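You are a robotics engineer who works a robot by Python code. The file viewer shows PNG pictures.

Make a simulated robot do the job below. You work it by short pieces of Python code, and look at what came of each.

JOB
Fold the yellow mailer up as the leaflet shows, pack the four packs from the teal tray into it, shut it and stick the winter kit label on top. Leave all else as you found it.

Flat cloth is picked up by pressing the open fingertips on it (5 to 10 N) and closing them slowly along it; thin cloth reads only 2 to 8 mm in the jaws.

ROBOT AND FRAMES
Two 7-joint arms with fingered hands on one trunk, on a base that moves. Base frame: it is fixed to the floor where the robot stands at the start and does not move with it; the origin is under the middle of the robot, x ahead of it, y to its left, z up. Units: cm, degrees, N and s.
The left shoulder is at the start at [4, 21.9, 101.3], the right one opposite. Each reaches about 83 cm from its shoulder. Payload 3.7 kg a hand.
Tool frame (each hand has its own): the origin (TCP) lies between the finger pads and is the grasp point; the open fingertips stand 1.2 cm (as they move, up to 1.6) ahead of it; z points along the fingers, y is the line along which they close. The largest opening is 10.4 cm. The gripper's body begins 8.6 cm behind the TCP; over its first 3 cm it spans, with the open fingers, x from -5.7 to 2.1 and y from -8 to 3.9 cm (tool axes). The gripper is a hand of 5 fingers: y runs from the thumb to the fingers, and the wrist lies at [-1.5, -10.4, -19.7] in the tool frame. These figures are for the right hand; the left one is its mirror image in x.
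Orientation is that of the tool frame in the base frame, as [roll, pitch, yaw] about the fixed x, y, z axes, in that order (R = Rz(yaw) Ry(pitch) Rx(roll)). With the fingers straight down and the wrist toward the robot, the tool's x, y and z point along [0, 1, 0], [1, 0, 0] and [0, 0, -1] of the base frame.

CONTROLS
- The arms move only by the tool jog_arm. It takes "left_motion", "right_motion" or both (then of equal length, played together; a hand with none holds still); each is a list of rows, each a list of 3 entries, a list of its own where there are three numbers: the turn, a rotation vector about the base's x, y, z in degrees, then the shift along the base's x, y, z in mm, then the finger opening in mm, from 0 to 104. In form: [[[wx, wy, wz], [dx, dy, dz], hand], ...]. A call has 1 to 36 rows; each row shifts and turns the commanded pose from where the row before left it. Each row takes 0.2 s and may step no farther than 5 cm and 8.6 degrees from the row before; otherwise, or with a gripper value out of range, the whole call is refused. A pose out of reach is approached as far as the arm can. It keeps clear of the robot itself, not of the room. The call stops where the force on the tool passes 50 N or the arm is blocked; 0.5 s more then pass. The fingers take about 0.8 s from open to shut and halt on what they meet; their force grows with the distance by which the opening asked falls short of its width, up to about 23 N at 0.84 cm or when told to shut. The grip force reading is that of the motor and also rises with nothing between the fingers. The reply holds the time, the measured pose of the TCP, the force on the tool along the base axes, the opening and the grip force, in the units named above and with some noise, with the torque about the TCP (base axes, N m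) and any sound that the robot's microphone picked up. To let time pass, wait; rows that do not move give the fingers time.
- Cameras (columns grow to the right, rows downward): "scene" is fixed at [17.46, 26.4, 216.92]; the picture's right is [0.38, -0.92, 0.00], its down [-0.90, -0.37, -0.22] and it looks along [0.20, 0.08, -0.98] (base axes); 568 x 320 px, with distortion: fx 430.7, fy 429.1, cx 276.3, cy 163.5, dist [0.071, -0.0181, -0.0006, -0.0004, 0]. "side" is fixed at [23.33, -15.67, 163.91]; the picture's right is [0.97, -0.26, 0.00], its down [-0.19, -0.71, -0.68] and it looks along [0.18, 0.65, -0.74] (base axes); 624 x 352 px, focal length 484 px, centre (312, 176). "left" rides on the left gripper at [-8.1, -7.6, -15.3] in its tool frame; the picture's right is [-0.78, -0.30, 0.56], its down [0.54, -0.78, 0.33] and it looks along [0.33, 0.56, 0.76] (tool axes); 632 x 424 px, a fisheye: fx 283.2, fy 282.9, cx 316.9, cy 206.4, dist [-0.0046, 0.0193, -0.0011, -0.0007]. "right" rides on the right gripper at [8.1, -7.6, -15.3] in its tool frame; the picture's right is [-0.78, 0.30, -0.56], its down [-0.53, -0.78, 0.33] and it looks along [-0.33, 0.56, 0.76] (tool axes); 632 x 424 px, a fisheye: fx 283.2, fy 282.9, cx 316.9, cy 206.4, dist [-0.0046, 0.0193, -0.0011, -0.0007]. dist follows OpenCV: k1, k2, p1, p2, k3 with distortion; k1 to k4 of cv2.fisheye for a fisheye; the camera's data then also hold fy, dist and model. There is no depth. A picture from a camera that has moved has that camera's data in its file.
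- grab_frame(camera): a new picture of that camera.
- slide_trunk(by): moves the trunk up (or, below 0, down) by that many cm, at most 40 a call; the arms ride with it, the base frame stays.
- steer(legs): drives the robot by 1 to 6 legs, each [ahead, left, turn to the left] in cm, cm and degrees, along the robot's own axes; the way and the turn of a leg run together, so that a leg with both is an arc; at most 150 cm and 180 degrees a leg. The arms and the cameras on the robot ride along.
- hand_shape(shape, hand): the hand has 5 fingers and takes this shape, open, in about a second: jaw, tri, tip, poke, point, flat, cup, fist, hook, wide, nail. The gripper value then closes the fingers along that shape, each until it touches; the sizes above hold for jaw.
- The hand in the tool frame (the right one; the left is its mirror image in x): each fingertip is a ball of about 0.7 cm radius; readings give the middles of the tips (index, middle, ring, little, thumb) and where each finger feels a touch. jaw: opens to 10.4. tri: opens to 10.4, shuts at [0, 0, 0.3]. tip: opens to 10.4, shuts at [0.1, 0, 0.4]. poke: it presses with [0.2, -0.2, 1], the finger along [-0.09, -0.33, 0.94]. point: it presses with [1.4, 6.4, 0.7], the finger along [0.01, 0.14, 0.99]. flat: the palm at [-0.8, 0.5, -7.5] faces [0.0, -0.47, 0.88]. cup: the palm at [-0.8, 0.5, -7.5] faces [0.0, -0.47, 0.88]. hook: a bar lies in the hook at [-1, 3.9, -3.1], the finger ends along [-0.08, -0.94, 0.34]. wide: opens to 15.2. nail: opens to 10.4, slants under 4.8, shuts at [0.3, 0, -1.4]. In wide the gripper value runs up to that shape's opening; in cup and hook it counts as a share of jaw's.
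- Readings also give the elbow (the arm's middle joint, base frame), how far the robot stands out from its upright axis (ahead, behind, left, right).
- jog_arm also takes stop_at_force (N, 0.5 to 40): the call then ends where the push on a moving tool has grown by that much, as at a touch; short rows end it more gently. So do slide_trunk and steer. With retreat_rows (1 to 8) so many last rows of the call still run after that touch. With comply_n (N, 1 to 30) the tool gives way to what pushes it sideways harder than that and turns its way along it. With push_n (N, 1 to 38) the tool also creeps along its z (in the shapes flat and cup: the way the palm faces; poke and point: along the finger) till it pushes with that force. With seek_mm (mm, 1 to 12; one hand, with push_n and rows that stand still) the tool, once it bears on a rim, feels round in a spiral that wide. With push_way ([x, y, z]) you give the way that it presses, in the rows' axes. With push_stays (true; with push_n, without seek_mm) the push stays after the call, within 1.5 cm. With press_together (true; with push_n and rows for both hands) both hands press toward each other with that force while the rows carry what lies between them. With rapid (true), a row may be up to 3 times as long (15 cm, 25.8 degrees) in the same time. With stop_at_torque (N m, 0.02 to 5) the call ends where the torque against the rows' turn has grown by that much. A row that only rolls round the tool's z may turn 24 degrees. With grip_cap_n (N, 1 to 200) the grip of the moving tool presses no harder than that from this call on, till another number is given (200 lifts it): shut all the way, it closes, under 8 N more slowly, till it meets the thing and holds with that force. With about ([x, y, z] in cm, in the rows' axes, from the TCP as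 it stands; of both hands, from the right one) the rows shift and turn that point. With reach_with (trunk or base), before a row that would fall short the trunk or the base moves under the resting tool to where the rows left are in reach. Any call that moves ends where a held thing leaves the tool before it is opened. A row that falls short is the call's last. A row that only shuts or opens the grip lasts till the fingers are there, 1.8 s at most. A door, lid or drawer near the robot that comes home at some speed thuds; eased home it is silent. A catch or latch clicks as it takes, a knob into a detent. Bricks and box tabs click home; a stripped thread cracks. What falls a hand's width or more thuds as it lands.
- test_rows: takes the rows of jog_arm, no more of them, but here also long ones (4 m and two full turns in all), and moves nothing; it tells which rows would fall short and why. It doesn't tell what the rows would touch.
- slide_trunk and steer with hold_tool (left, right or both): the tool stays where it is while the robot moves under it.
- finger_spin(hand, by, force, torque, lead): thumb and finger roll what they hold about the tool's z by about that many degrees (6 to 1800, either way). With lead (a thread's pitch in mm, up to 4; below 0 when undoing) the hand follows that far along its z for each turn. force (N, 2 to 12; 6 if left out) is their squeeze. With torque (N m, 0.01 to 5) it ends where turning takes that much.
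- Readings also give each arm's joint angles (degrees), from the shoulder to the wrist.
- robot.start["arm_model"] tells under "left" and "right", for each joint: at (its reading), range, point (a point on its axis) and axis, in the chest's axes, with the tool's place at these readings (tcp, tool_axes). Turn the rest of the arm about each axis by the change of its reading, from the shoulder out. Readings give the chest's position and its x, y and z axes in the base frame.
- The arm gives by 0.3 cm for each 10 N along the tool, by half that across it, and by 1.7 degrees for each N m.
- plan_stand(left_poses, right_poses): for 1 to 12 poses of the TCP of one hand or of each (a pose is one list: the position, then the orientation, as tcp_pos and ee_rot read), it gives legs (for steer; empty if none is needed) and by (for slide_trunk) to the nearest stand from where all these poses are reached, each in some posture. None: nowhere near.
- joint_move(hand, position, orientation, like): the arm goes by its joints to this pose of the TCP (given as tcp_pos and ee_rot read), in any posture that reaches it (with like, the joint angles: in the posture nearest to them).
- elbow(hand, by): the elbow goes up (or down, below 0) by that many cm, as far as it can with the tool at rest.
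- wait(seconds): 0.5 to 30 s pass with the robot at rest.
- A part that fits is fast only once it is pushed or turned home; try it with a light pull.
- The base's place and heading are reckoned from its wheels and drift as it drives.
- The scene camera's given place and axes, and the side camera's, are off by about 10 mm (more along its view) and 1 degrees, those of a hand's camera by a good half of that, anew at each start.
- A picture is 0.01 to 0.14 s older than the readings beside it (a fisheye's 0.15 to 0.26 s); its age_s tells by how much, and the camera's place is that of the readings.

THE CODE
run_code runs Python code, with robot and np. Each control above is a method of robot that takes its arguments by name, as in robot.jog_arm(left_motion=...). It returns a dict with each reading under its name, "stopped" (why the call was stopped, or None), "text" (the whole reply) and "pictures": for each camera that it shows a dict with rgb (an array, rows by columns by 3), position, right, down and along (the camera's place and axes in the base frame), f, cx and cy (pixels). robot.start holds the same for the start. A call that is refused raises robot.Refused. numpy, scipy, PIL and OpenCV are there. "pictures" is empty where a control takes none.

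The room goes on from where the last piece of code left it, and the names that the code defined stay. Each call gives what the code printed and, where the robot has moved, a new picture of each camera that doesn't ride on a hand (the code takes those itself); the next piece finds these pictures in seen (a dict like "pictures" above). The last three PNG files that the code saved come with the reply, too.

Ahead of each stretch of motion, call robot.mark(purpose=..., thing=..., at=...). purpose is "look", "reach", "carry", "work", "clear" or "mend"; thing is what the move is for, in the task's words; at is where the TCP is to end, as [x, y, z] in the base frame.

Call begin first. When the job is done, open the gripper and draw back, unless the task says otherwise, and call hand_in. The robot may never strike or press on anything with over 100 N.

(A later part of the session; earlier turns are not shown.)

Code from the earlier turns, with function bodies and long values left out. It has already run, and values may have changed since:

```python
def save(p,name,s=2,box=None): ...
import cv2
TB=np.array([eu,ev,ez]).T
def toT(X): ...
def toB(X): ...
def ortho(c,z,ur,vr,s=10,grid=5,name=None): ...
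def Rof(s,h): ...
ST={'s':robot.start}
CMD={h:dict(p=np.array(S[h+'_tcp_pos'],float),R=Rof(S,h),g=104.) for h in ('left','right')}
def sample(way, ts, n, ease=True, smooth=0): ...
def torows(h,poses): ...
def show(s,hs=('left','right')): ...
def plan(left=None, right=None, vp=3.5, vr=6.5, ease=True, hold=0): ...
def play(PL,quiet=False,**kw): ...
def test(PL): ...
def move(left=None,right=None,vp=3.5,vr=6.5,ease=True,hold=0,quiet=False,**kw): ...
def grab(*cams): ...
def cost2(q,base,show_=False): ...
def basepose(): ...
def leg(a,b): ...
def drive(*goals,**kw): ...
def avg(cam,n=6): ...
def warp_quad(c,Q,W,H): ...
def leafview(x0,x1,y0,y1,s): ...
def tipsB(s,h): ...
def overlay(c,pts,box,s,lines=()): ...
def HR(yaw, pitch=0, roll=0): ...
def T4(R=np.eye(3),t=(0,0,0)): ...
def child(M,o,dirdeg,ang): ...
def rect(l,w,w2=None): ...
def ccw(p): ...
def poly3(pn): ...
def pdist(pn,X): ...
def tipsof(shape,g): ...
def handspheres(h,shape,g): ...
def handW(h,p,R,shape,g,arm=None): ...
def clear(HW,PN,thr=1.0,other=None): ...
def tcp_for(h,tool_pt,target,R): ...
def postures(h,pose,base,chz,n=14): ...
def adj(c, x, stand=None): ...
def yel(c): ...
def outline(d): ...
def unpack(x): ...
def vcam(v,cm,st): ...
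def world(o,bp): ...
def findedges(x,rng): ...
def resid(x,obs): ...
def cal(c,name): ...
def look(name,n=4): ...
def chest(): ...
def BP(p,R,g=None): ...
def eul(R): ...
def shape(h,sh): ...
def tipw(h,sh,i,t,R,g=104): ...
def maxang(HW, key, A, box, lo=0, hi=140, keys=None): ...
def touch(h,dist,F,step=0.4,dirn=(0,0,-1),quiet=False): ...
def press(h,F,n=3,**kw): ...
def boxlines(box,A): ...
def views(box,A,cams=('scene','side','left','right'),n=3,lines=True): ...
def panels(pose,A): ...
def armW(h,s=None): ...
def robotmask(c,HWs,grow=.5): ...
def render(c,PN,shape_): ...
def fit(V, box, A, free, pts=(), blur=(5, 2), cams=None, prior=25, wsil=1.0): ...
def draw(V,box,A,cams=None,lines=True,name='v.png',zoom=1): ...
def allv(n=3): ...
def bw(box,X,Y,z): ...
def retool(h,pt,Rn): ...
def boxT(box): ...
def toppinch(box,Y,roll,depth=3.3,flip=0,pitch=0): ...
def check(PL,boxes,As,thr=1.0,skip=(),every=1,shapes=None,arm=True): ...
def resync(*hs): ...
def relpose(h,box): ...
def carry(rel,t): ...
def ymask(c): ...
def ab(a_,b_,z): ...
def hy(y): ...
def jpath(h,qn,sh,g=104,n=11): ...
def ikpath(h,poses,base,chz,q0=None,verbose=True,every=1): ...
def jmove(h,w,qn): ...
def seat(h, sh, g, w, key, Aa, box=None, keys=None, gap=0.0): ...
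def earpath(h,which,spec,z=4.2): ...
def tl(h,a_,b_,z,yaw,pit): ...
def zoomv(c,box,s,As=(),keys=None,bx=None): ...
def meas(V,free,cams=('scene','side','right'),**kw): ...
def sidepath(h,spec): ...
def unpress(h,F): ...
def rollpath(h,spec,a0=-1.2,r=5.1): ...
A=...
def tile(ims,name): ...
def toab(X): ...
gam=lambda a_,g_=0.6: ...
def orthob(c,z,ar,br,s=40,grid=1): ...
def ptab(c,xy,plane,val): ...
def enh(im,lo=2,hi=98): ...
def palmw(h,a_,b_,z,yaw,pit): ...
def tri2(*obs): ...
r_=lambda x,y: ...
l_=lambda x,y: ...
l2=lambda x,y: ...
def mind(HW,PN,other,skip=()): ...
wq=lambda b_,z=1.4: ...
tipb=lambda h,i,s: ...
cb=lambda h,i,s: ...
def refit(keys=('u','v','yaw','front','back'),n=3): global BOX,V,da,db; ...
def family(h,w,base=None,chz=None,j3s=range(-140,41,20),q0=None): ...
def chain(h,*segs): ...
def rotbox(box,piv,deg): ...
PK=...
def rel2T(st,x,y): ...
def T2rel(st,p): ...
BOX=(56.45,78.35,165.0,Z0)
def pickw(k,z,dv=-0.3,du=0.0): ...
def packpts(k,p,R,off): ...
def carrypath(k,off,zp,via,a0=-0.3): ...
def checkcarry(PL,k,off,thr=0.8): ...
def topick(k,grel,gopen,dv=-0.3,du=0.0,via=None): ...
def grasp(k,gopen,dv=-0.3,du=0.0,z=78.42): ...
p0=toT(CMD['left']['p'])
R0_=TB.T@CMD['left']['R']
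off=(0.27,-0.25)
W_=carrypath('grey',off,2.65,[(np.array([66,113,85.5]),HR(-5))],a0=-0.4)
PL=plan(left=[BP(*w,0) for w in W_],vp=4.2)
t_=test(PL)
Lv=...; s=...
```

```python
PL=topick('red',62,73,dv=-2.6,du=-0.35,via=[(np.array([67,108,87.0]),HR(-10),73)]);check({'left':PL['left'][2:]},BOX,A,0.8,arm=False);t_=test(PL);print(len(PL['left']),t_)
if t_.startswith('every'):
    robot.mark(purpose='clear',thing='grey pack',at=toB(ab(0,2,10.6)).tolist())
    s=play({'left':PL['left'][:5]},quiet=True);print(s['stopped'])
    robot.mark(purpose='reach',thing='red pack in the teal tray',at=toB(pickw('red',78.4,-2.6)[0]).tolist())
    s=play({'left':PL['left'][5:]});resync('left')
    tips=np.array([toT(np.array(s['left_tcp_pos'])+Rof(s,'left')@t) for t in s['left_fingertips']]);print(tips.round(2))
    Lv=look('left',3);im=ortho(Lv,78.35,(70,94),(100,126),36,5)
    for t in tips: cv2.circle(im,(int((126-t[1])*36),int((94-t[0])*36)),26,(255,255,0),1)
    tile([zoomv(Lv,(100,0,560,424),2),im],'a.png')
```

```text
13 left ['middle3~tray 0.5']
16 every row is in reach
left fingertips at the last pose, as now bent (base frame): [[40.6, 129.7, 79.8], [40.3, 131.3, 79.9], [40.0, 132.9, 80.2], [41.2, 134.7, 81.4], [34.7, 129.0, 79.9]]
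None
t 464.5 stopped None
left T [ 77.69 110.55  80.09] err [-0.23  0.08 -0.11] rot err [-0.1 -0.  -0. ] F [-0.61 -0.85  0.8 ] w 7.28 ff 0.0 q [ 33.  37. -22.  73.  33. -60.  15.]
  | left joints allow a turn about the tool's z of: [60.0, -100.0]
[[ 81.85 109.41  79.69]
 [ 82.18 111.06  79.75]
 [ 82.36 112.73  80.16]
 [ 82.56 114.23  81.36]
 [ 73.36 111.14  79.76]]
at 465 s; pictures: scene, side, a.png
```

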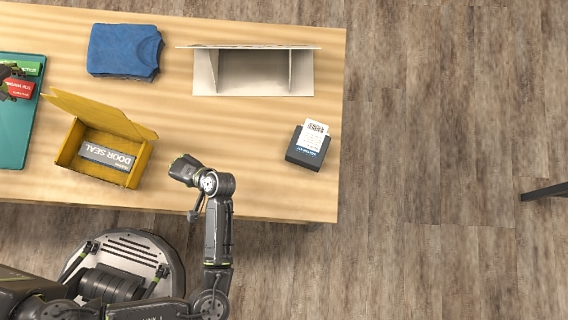

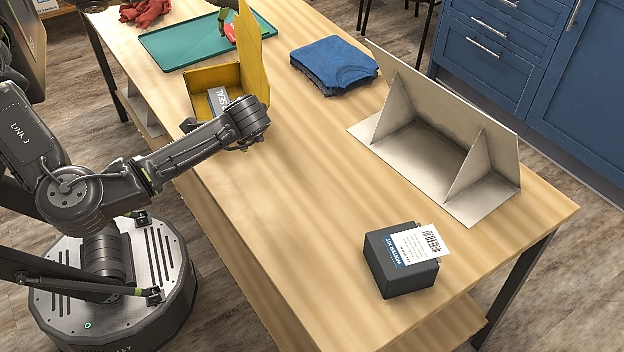

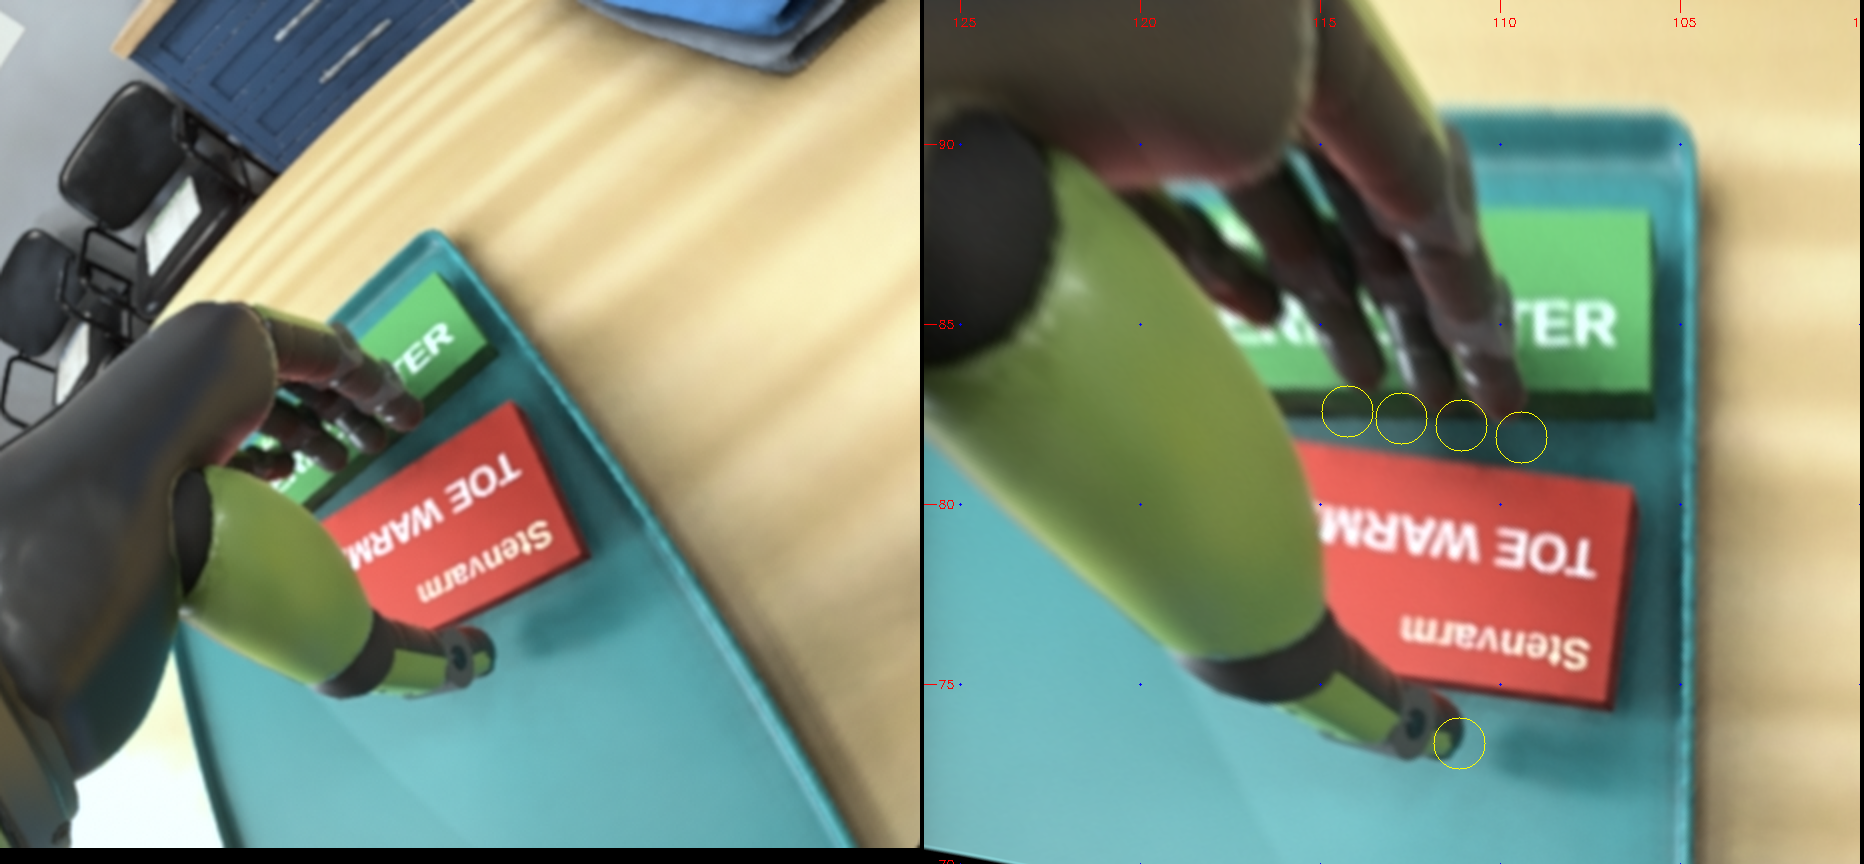

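```python
def grasphere(gopen,dxy=(0,0),z=78.45):
    c=CMD['left'];p=toT(c['p'])+[dxy[0],dxy[1],0];R=TB.T@c['R'];at=lambda z_,g:BP(np.r_[p[:2],z_],R,g)
    s=play({'left':[at(79.1,gopen),at(z,gopen),at(z,0),at(z,0),at(z,0)]},grip_cap_n=12);print(s['left_fingertips']);return s
s=grasphere(73,(-0.05,0),78.42)
p0=toT(CMD['left']['p']);R0_=TB.T@CMD['left']['R']
robot.mark(purpose='carry',thing='red pack',at=toB(ab(-0.4,-2.6,3.9)).tolist())
s=move(left=[BP(p0+[-0.3,0,3.0],R0_,0)],vp=1.6);print(s['left_fingertips'])
Lv=look('left',2);tile([zoomv(Lv,(100,0,560,424),2),ortho(Lv,81.5,(70,94),(100,126),30,5)],'a.png')
```

```text
t 466.5 stopped None
left T [ 77.69 110.46  78.63] err [ 0.05 -0.09  0.21] rot err [ 0.  -0.1 -0. ] F [-0.13 -1.01  1.2 ] w 5.65 ff 11.9 q [ 32.  36. -22.  71.  33. -58.  15.]
  | left_mean force: [0.47, -0.05, 1.69]
  | left_touch: [[-0.62, 2.79, 0.51], [0.95, 3.02, 0.9], -, -, [0.02, -3.32, 0.35]]
  | right_mean force: [0.32, -0.04, 0.11]
  | left joints allow a turn about the tool's z of: [60.0, -100.0]
[[-0.62, 3.23, 0.37], [1.11, 3.3, 0.45], [2.84, 3.4, -0.02], [4.24, 4.32, -1.28], [0.01, -3.96, 0.31]]
t 467.3 stopped None
left T [ 77.45 110.32  81.58] err [ 0.11 -0.23  0.16] rot err [-0.1 -0.1  0.1] F [ 0.57 -0.19  0.  ] w 5.38 ff 12.2 q [ 32.  38. -21.  76.  33. -62.  16.]
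  | left_touch: [[-0.6, 2.8, 0.36], [1.11, 2.82, 0.46], [2.85, 2.77, 0.03], -, [-0.03, -3.14, 0.33]]
  | left joints allow a turn about the tool's z of: [70.0, -100.0]
[[-0.64, 3.15, 0.43], [1.11, 3.3, 0.45], [2.81, 3.25, 0.01], [4.12, 3.82, -1.26], [-0.11, -3.66, 0.31]]
at 467 s; pictures: scene, side, a.png
```

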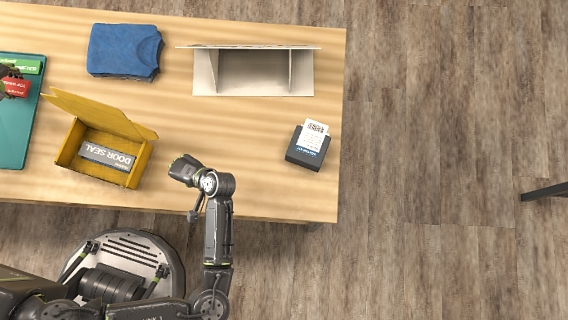

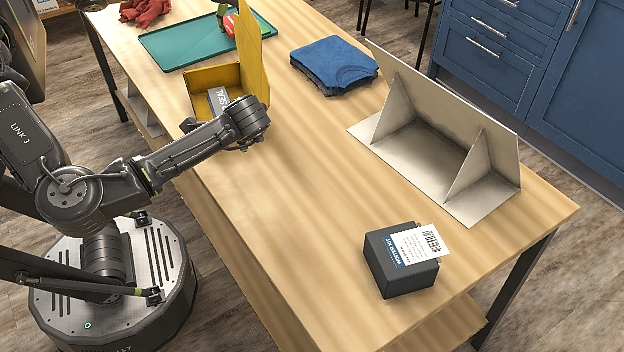

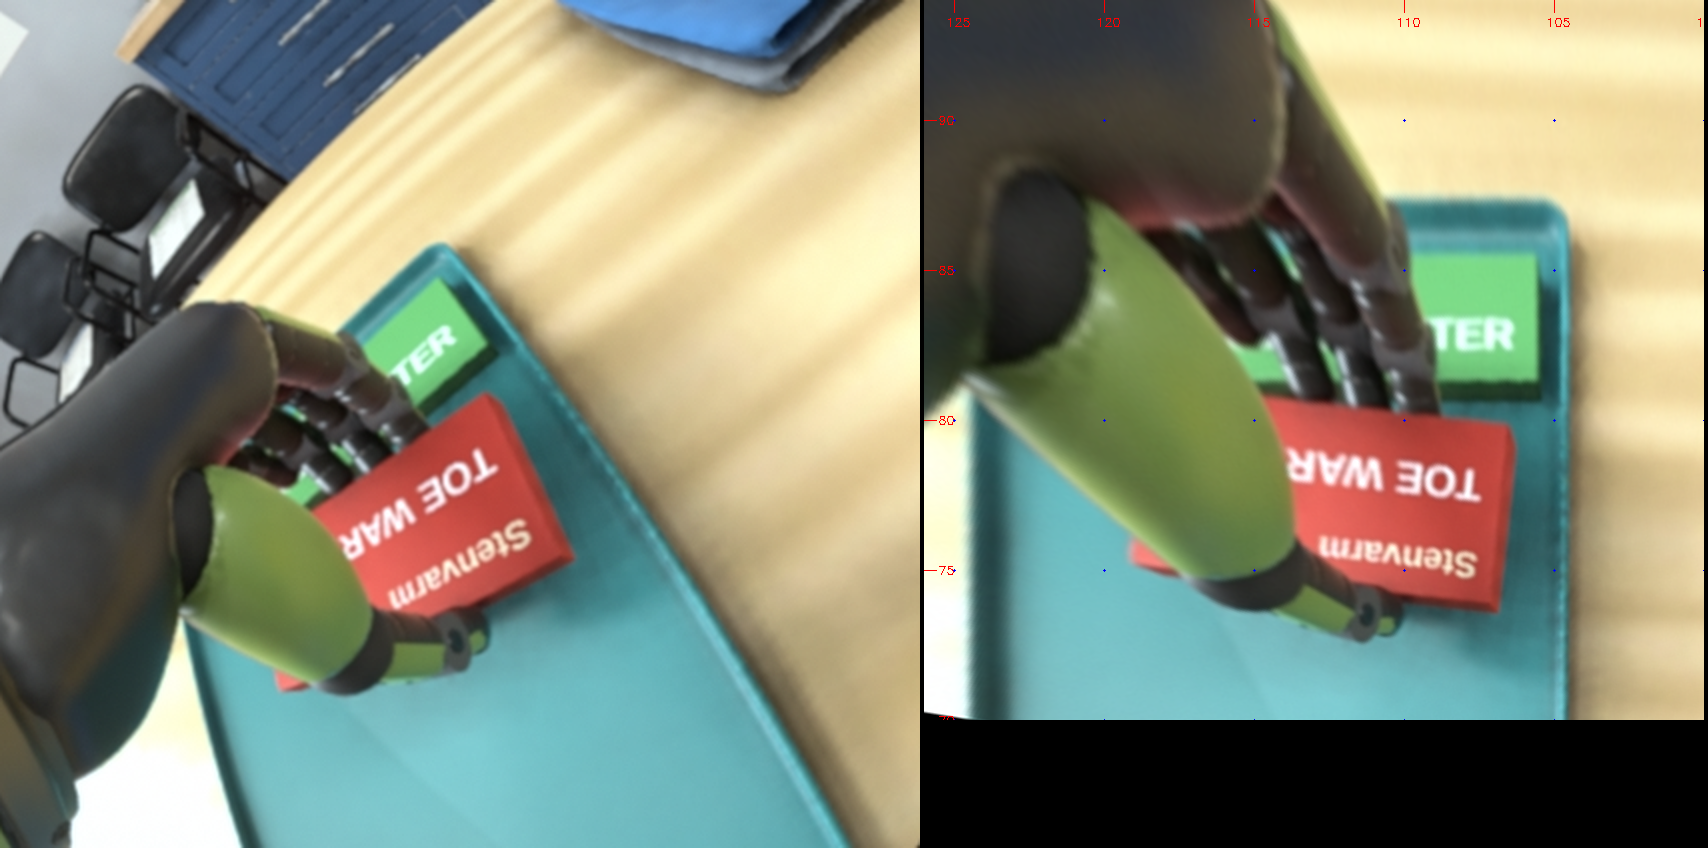

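```python
off=(2.6,-0.17)
W_=carrypath('red',off,3.9,[(np.array([67,108,86.5]),HR(-10))],a0=-0.4)
PL=plan(left=[BP(*w,0) for w in W_],vp=4.2);print(len(PL['left']));checkcarry(PL,'red',off);print(test(PL))
V=allv(2)
tile([V[k]['rgb'] for k in ('scene','side','left','right')],'a.png')
```

```text
14
every row is in reach
left fingertips at the last pose, as now bent (base frame): [[31.4, 89.3, 81.2], [31.4, 91.0, 81.2], [31.3, 92.7, 81.6], [31.7, 94.2, 82.8], [24.5, 89.4, 81.3]]
at 467 s; pictures: scene, side
```

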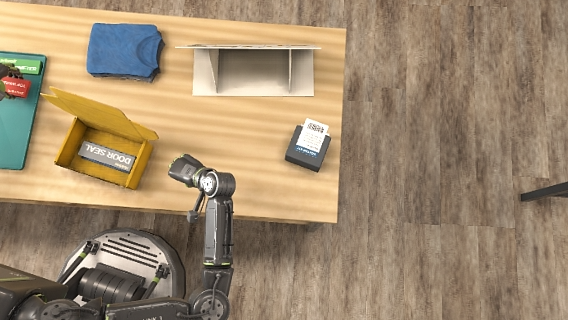

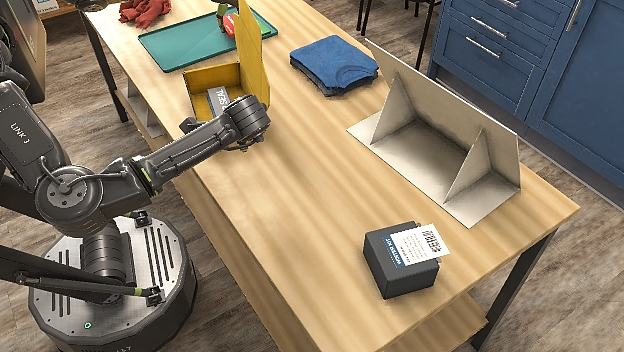

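View /workdir/runs/start0/a.png

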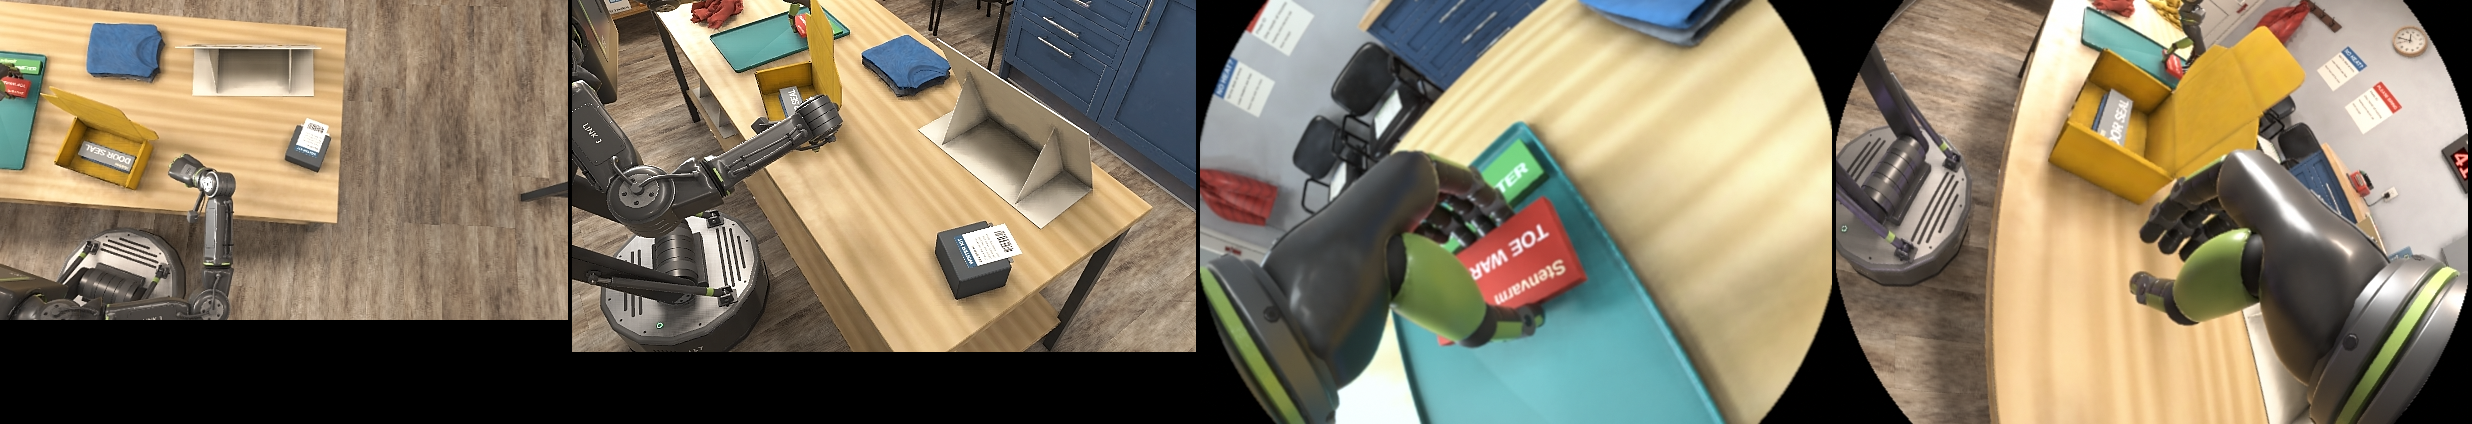

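```python
def packoutline(k,off,h='left'):
    s=ST['s'];p=toT(CMD[h]['p']);R=TB.T@CMD[h]['R'];q=PK[k]
    G=np.array([[off[0]+x*q['L']/2,off[1]+y*q['W']/2,1.28-q['H']] for x,y in((-1,-1),(1,-1),(1,1),(-1,1),(-1,-1))])
    return toB(G@R.T+p)
im=overlay(V['left'],[],(150,100,500,400),2.5,[packoutline('red',off)])
im2=overlay(V['scene'],[],(0,40,100,130),8,[packoutline('red',off)])
tile([im,im2],'b.png')
```

```text
at 467 s; pictures: b.png
```

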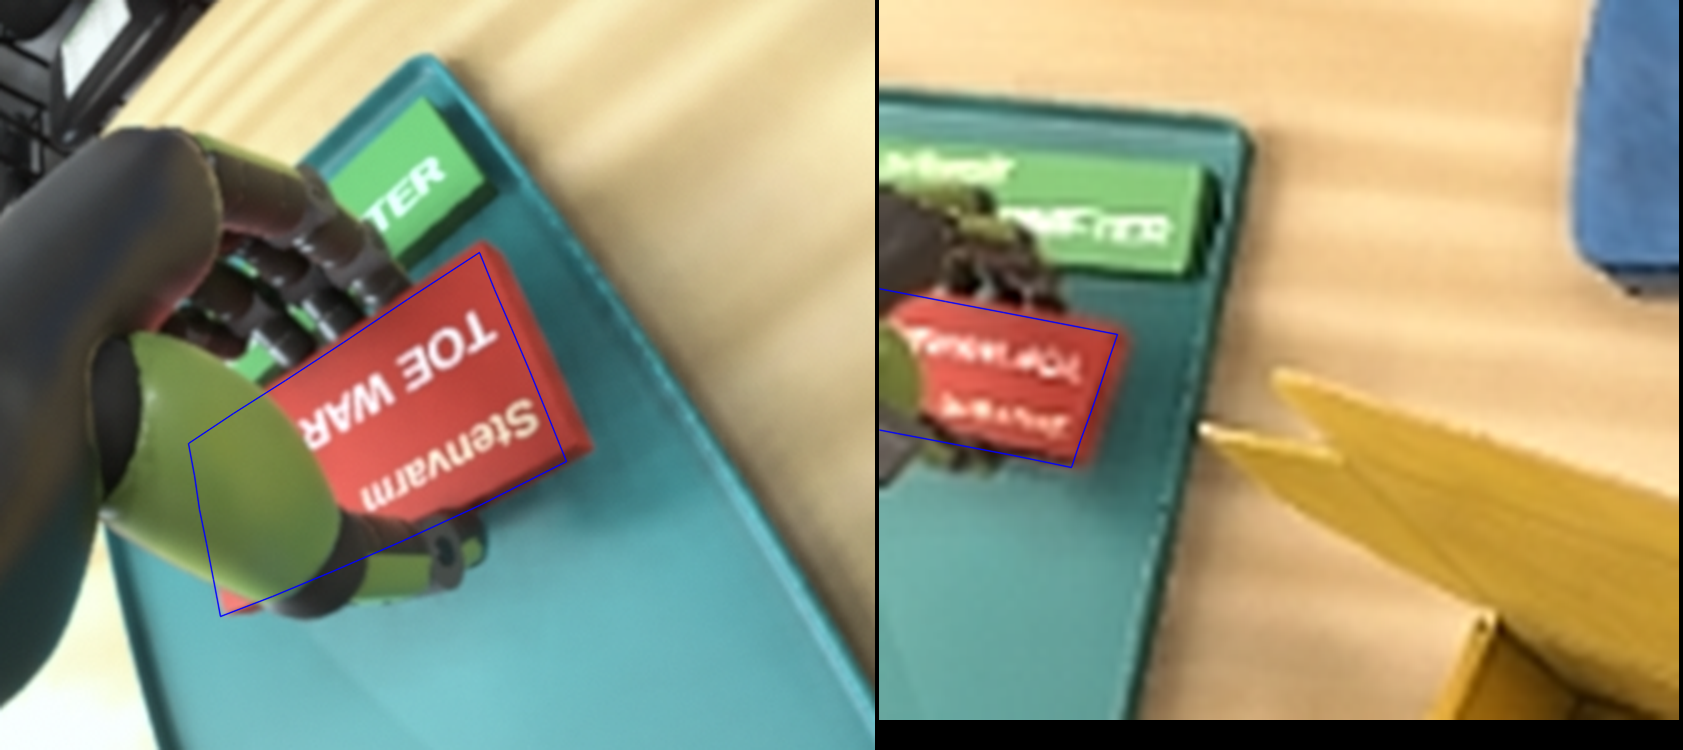

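```python
robot.mark(purpose='carry',thing='red pack',at=list(PL['left'][-1][0]))
s=play(PL)
if not s['stopped']:
    s=touch('left',1.2,2.5,step=0.4);print(toab(s['left_tcp_pos']))
V=allv(2)
draw(V,BOX,A,lines=False)
```

```text
t 471.0 stopped None
left T [55.76 75.67 81.49] err [ 0.2  -0.23 -0.01] rot err [-0.1 -0.2  0. ] F [-0.35 -0.09 -0.7 ] w 5.36 ff 11.7 q [ 32.   9. -55. 100.   1. -90.  56.]
  | left_touch: [[-0.6, 2.81, 0.38], [1.06, 2.83, 0.48], [2.81, 2.8, 0.01], -, [0.06, -3.16, 0.38]]
  | left joints allow a turn about the tool's z of: [180.0, -50.0]
t 472.2 stopped stopped in row 3 (left hand): the force on the tool changed by as much as was asked; the commanded pose now lies on the row's line, as far along as the tool got
left T [55.65 75.73 81.  ] err [ 0.09 -0.17  0.7 ] rot err [ 0.  -0.1  0. ] F [-0.19  0.38  1.6 ] w 5.33 ff 11.6 q [ 32.   9. -55.  99.   1. -89.  56.]
  | left_touch: [[-0.63, 2.78, 0.41], [1.12, 2.85, 0.42], [2.87, 2.8, -0.03], -, [-0.05, -3.22, 0.3]]
  | left joints allow a turn about the tool's z of: [180.0, -50.0]
  | stopped in row 3 (left hand): the force on the tool changed by as much as was asked; the commanded pose now lies on the row's line, as far along as the tool got
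[-0.09 -2.74  4.1 ]
at 472 s; pictures: scene, side, v.png
```

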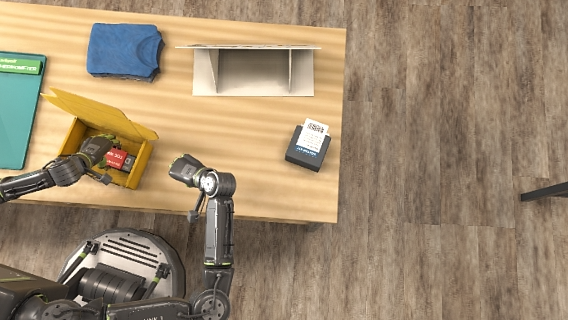

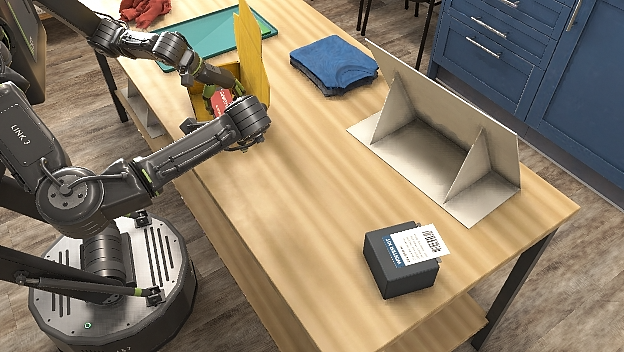

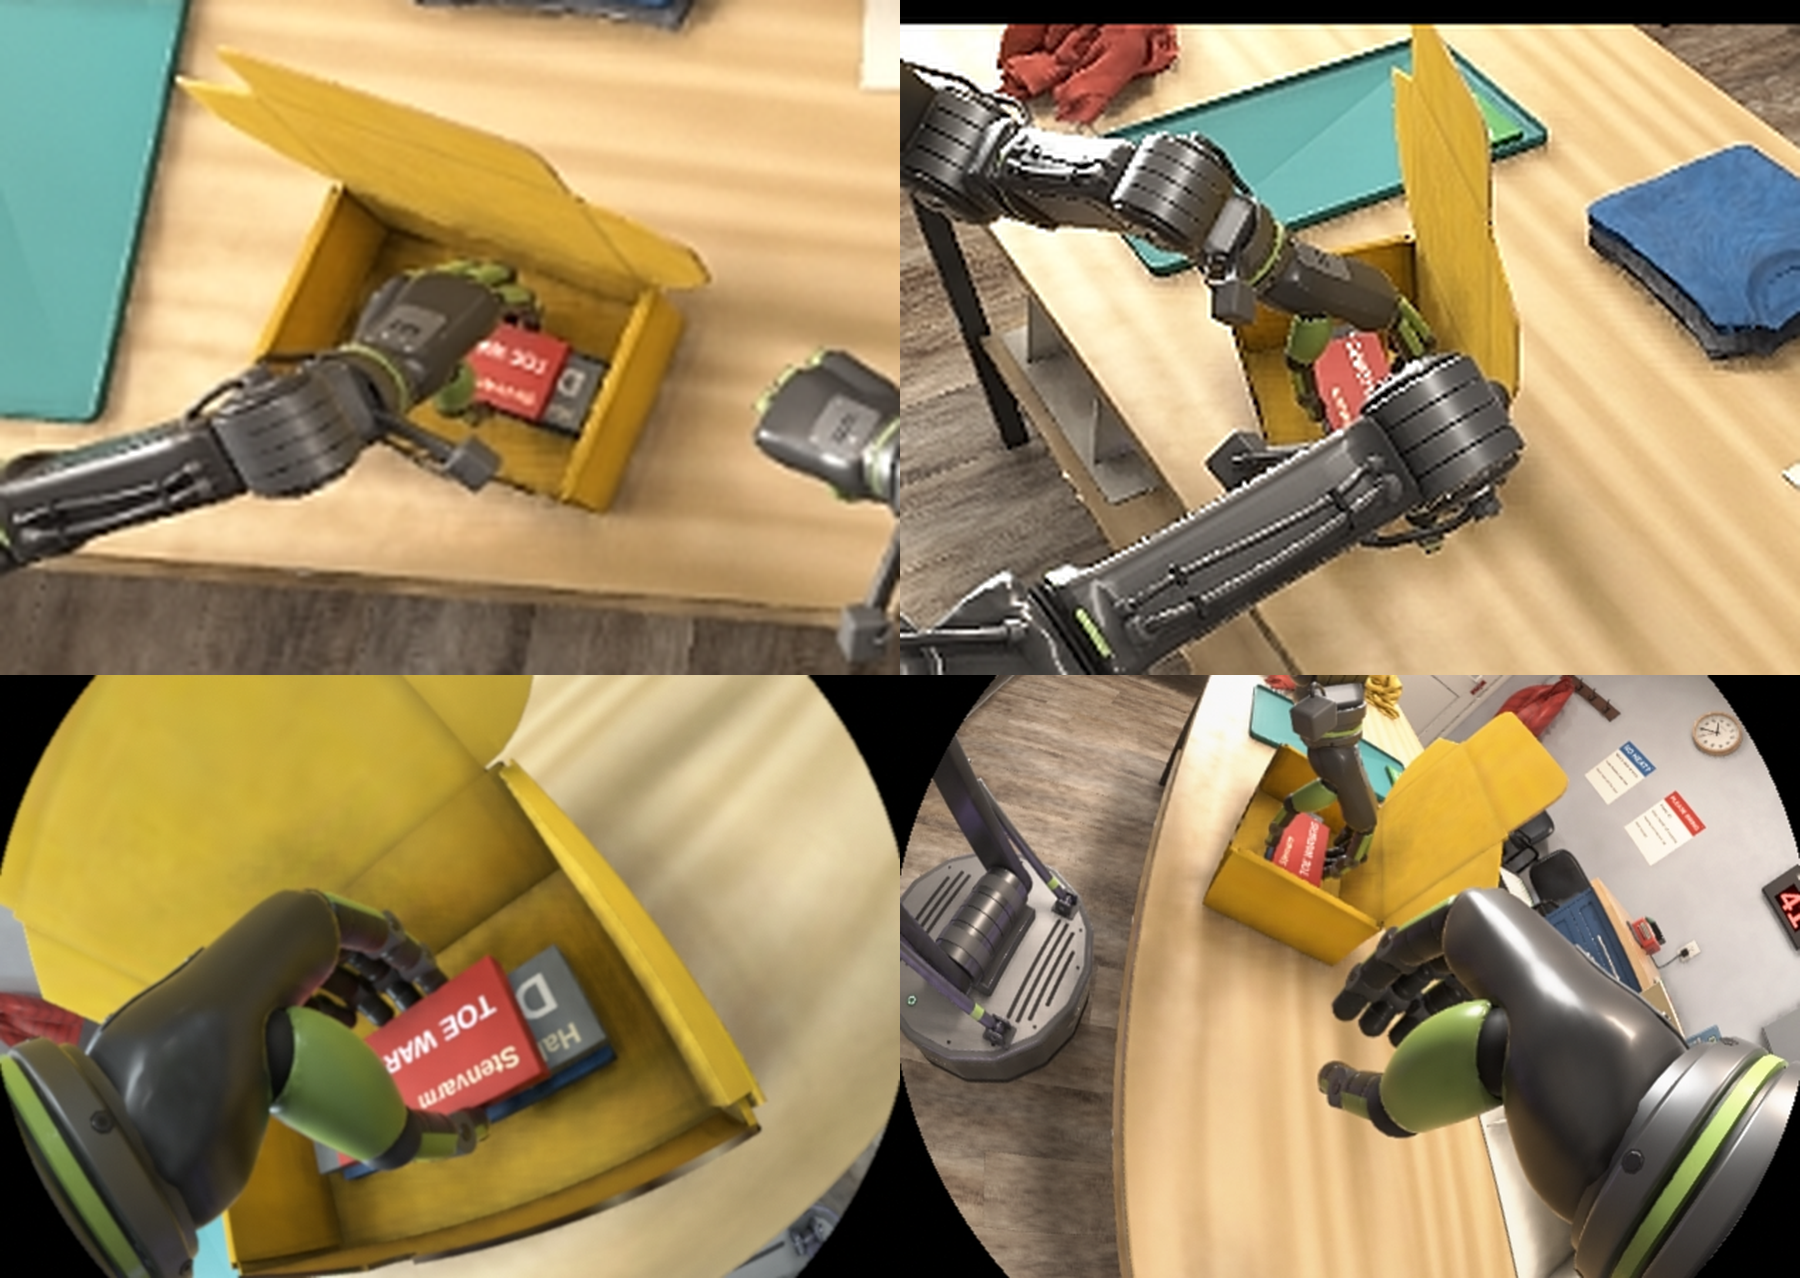

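```python
o1=ortho(V['scene'],78.3,(76,94),(102,126),30,2)
o2=ortho(V['side'],78.3,(76,94),(102,126),30,2)
tile([o1,o2],'b.png');print(toT(CMD['left']['p']))
```

```text
[55.65 75.73 81.  ]
at 472 s; pictures: b.png
```

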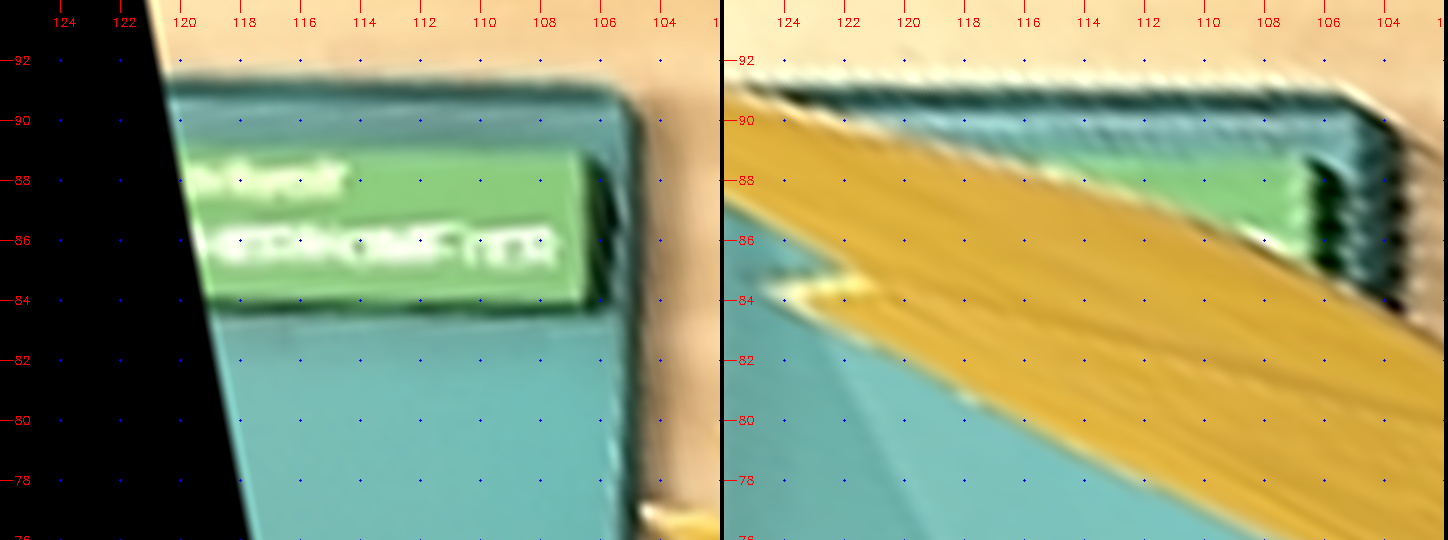

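```python
PK['green']['c']=np.array([86.2,114.0])
PL=topick('green',72,63,du=-0.2,via=[(np.array([68,109,87.]),HR(-6),63)])
print(len(PL['left']));print(test(PL));arms=check(PL,BOX,A,0.8)
print([a[0].round() for a in arms['left'][-3:]])
```

```text
19
every row is in reach
left fingertips at the last pose, as now bent (base frame): [[47.8, 136.0, 79.7], [47.3, 137.6, 79.7], [46.8, 139.2, 80.1], [46.5, 140.6, 81.3], [41.0, 134.3, 79.8]]
18 left ['middle3~tray 0.5']
[array([ 50.,  34., -27.,  51.,  35., -58.,  13.]), array([ 53.,  31., -28.,  40.,  35., -52.,   9.]), array([ 54.,  30., -28.,  36.,  35., -49.,   7.])]
at 472 s; pictures: scene, side
```

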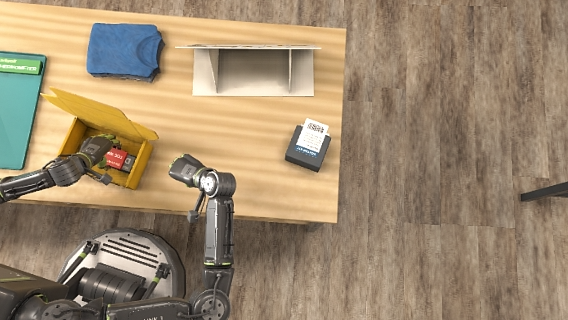

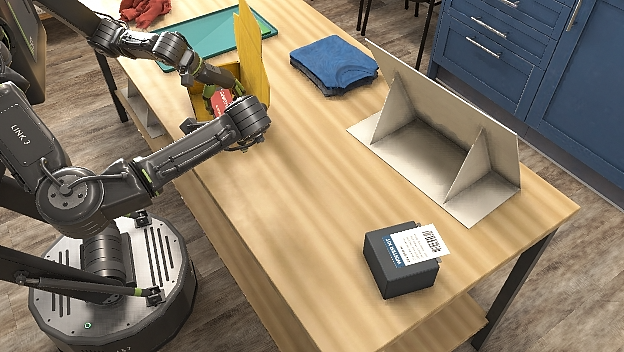

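```python
robot.mark(purpose='clear',thing='red pack',at=list(PL['left'][4][0]))
s=play({'left':PL['left'][:5]},quiet=True);print(s['stopped'])
if s['stopped']:
    s=play({'left':PL['left'][1:5]},quiet=True);print(s['stopped'])
robot.mark(purpose='reach',thing='green pack',at=list(toB(pickw('green',78.45,du=-0.2)[0])))
s=play({'left':PL['left'][5:]});print([toT(np.array(x)).round(2) for x in tipsof(s,'left')] if False else s['left_fingertips'])
c=look('left',2)
o1=ortho(c,78.3,(78,94),(102,126),30,2)
tile([o1,c['rgb']],'b.png')
```

```text
None
t 478.4 stopped None
left T [ 86.02 113.79  80.18] err [ 0.02  0.09 -0.02] rot err [ 0.1 -0.2  0. ] F [0.07 0.82 0.3 ] w 6.34 ff 0.0 q [ 53.  30. -27.  38.  35. -49.   8.]
  | left joints allow a turn about the tool's z of: [20.0, -50.0]
[[-0.6, 3.81, 0.38], [1.06, 3.89, 0.4], [2.73, 4.0, 0.0], [4.29, 4.14, -1.27], [0.01, -3.96, 0.25]]
at 478 s; pictures: scene, side, b.png
```

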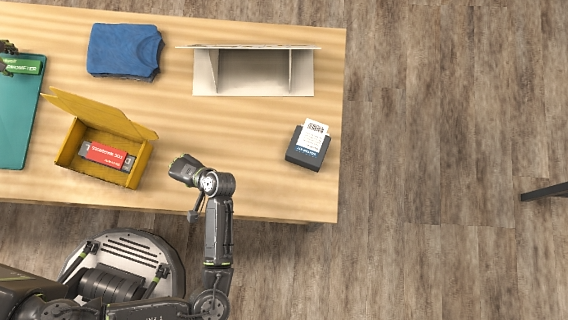

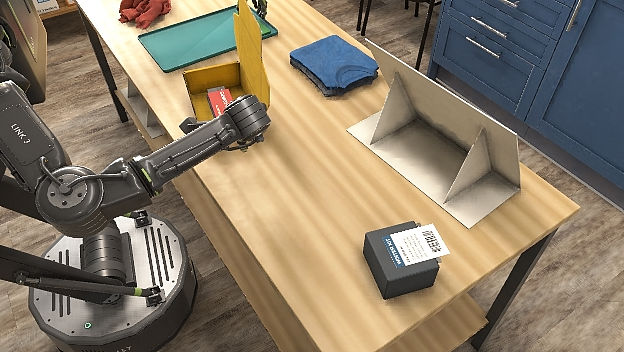

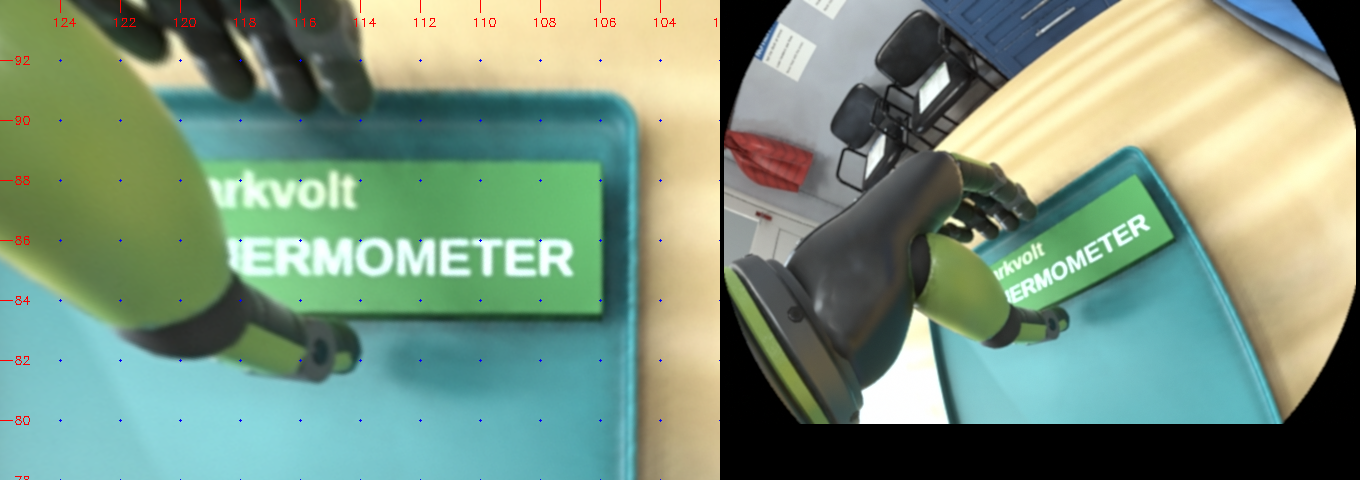

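```python
s=grasphere(63,(-0.25,-0.4),78.42)
if not s['stopped'] and s['left_opening']>4 if 'left_opening' in s else True:
    pass
print([k for k in s.keys() if k.startswith('left')])
```

```text
t 480.3 stopped None
left T [ 85.87 113.28  78.74] err [ 0.12 -0.02  0.32] rot err [ 0.1 -0.2  0. ] F [0.06 0.19 3.6 ] w 4.63 ff 7.9 q [ 53.  29. -27.  35.  35. -46.   7.]
  | left_mean force: [-0.19, -0.23, 3.96]
  | left_touch: [[-0.44, 2.46, 0.75], [0.91, 2.24, 0.92], [2.81, 2.01, 0.0], -, [-0.11, -3.48, 0.71]]
  | right_mean force: [0.03, 0.17, 0.16]
  | left joints allow a turn about the tool's z of: [10.0, -40.0]
[[-0.64, 2.74, 0.46], [1.13, 2.68, 0.38], [2.83, 2.61, -0.01], [4.16, 2.83, -1.2], [-0.05, -3.6, 0.33]]
['left_tcp_pos', 'left_ee_rot', 'left_ft_force', 'left_mean force', 'left_moment', 'left_gripper_width', 'left_finger_force', 'left_shape', 'left_fingertips', 'left_touch', 'left_joint angles', 'left_elbow', "left joints allow a turn about the tool's z of"]
at 480 s; pictures: scene, side
```

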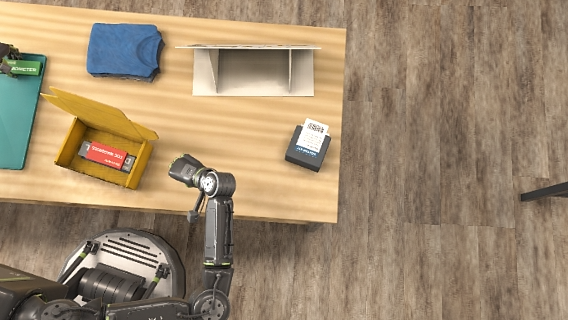

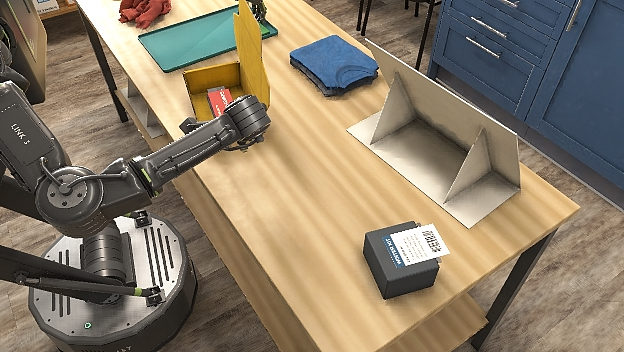

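```python
robot.mark(purpose='carry',thing='green pack',at=list(toB(ab(-0.2,0,5.1))))
c=CMD['left'];p=toT(c['p']);R=TB.T@c['R']
s=play({'left':[BP(p+[0,0,0.5],R,0),BP(p+[-0.1,0,1.6],R,0),BP(p+[-0.6,0,3.2],R,0)]});print(s['left_fingertips'])
c=look('left',2);sc=look('scene',2)
off=(0.2,-0.4)
im=overlay(c,[],(150,100,500,400),2.5,[packoutline('green',off)])
im2=overlay(sc,[],(0,40,100,130),8,[packoutline('green',off)])
tile([im,im2],'b.png')
```

```text
t 481.5 stopped None
left T [ 85.18 113.12  81.6 ] err [ 0.03 -0.18 -0.02] rot err [ 0.  -0.1 -0. ] F [ 0.31 -0.32  0.  ] w 4.24 ff 12.2 q [ 50.  32. -27.  47.  34. -54.  12.]
  | left_touch: [[-0.55, 2.17, 0.42], [1.1, 2.11, 0.43], [2.73, 2.11, 0.02], -, [-0.08, -2.77, 0.27]]
  | left joints allow a turn about the tool's z of: [30.0, -50.0]
[[-0.69, 2.65, 0.42], [1.08, 2.59, 0.34], [2.68, 2.5, -0.05], [4.19, 2.31, -1.19], [-0.08, -3.21, 0.25]]
at 482 s; pictures: scene, side, b.png
```

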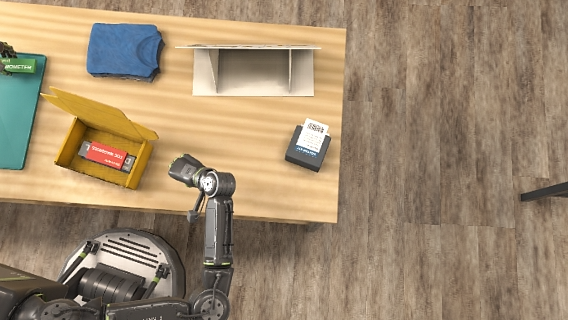

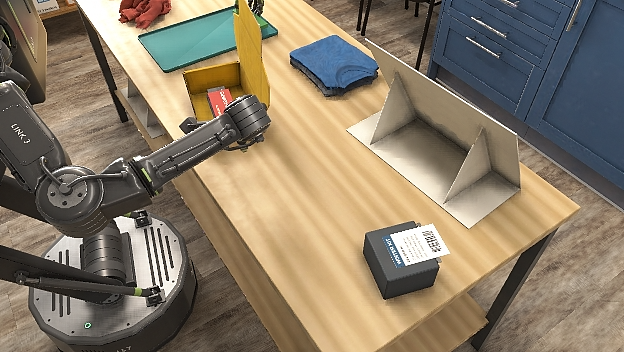

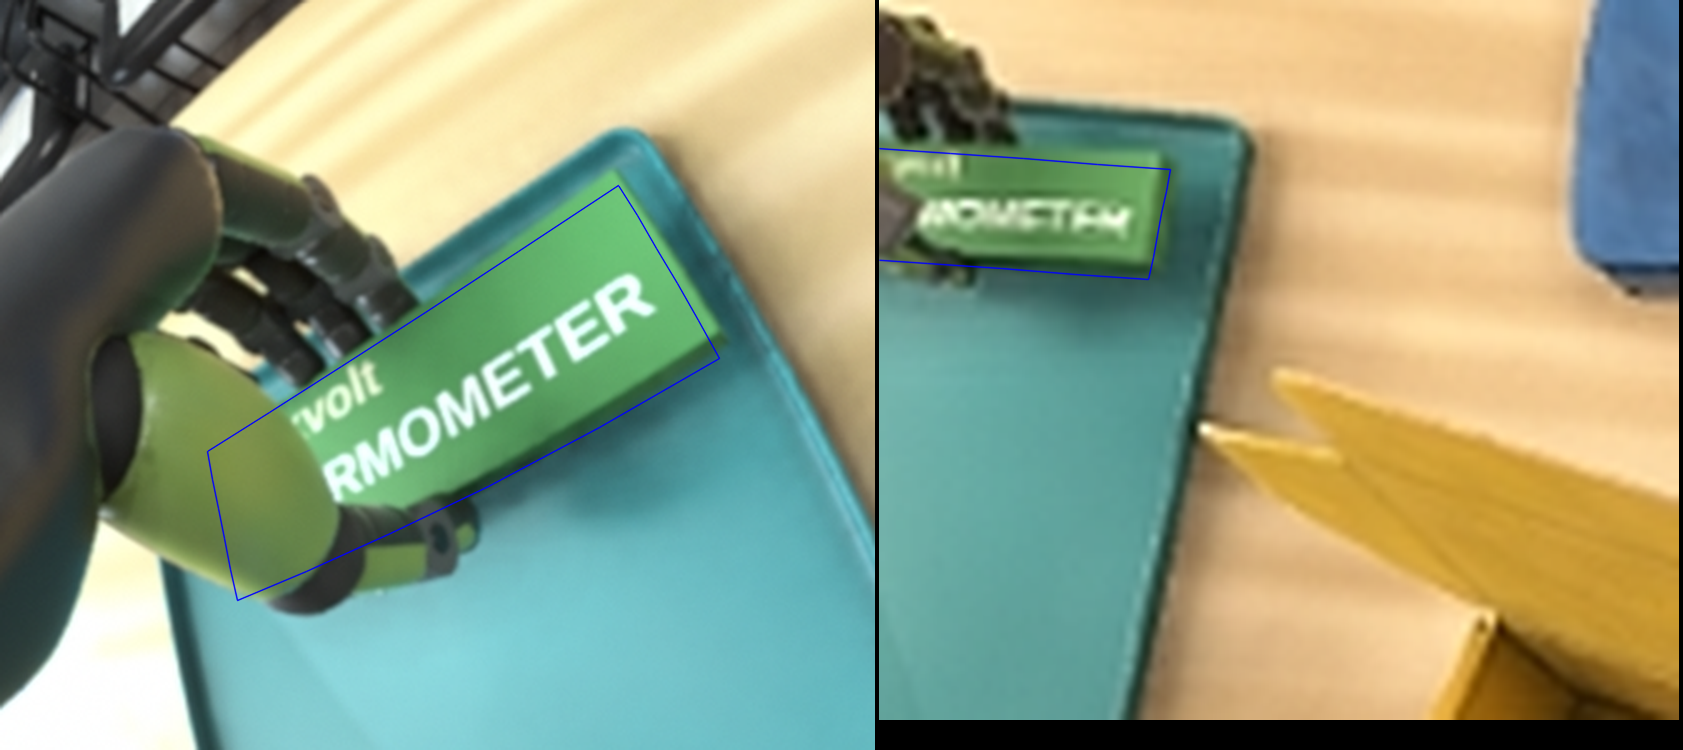

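```python
off=(0.2,-0.25)
W_=carrypath('green',off,5.1,[(np.array([76,112,85.]),HR(-4)),(np.array([66.5,108.5,87.]),HR(-10))],a0=-0.4)
W_=[(p+[0,0,0.5*(i in (2,3,4))],R) for i,(p,R) in enumerate(W_)]
PL=plan(left=[BP(*w,0) for w in W_],vp=4.2);print(len(PL['left']));checkcarry(PL,'green',off);t_=test(PL)
s=play(PL)
if not s['stopped']:
    s=touch('left',1.2,2.5,step=0.4);print(toab(s['left_tcp_pos']))
V=allv(2)
draw(V,BOX,A,lines=False)
```

```text
15
t 485.5 stopped None
left T [56.27 78.4  82.7 ] err [0.02 0.2  0.  ] rot err [ 0.  -0.1  0.1] F [-0.12  0.25 -0.5 ] w 4.18 ff 11.6 q [ 32.  13. -54. 104.   4. -91.  54.]
  | left_touch: [[-0.62, 2.19, 0.44], [1.05, 2.03, 0.44], [2.69, 2.09, -0.05], -, [0.05, -2.82, 0.24]]
  | left joints allow a turn about the tool's z of: [220.0, -50.0]
t 486.7 stopped stopped in row 3 (left hand): the force on the tool changed by as much as was asked; the commanded pose now lies on the row's line, as far along as the tool got
left T [56.33 78.35 82.05] err [0.07 0.15 0.55] rot err [ 0.  -0.2  0.1] F [-0.48 -0.47  0.3 ] w 4.22 ff 12.1 q [ 32.  13. -54. 104.   4. -90.  55.]
  | left_touch: [[-0.61, 2.21, 0.48], [0.97, 2.11, 0.39], [2.77, 2.17, -0.03], -, [-0.03, -2.76, 0.29]]
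  | left joints allow a turn about the tool's z of: [220.0, -50.0]
  | stopped in row 3 (left hand): the force on the tool changed by as much as was asked; the commanded pose now lies on the row's line, as far along as the tool got
[-0.12 -0.03  5.15]
at 487 s; pictures: scene, side, v.png
```

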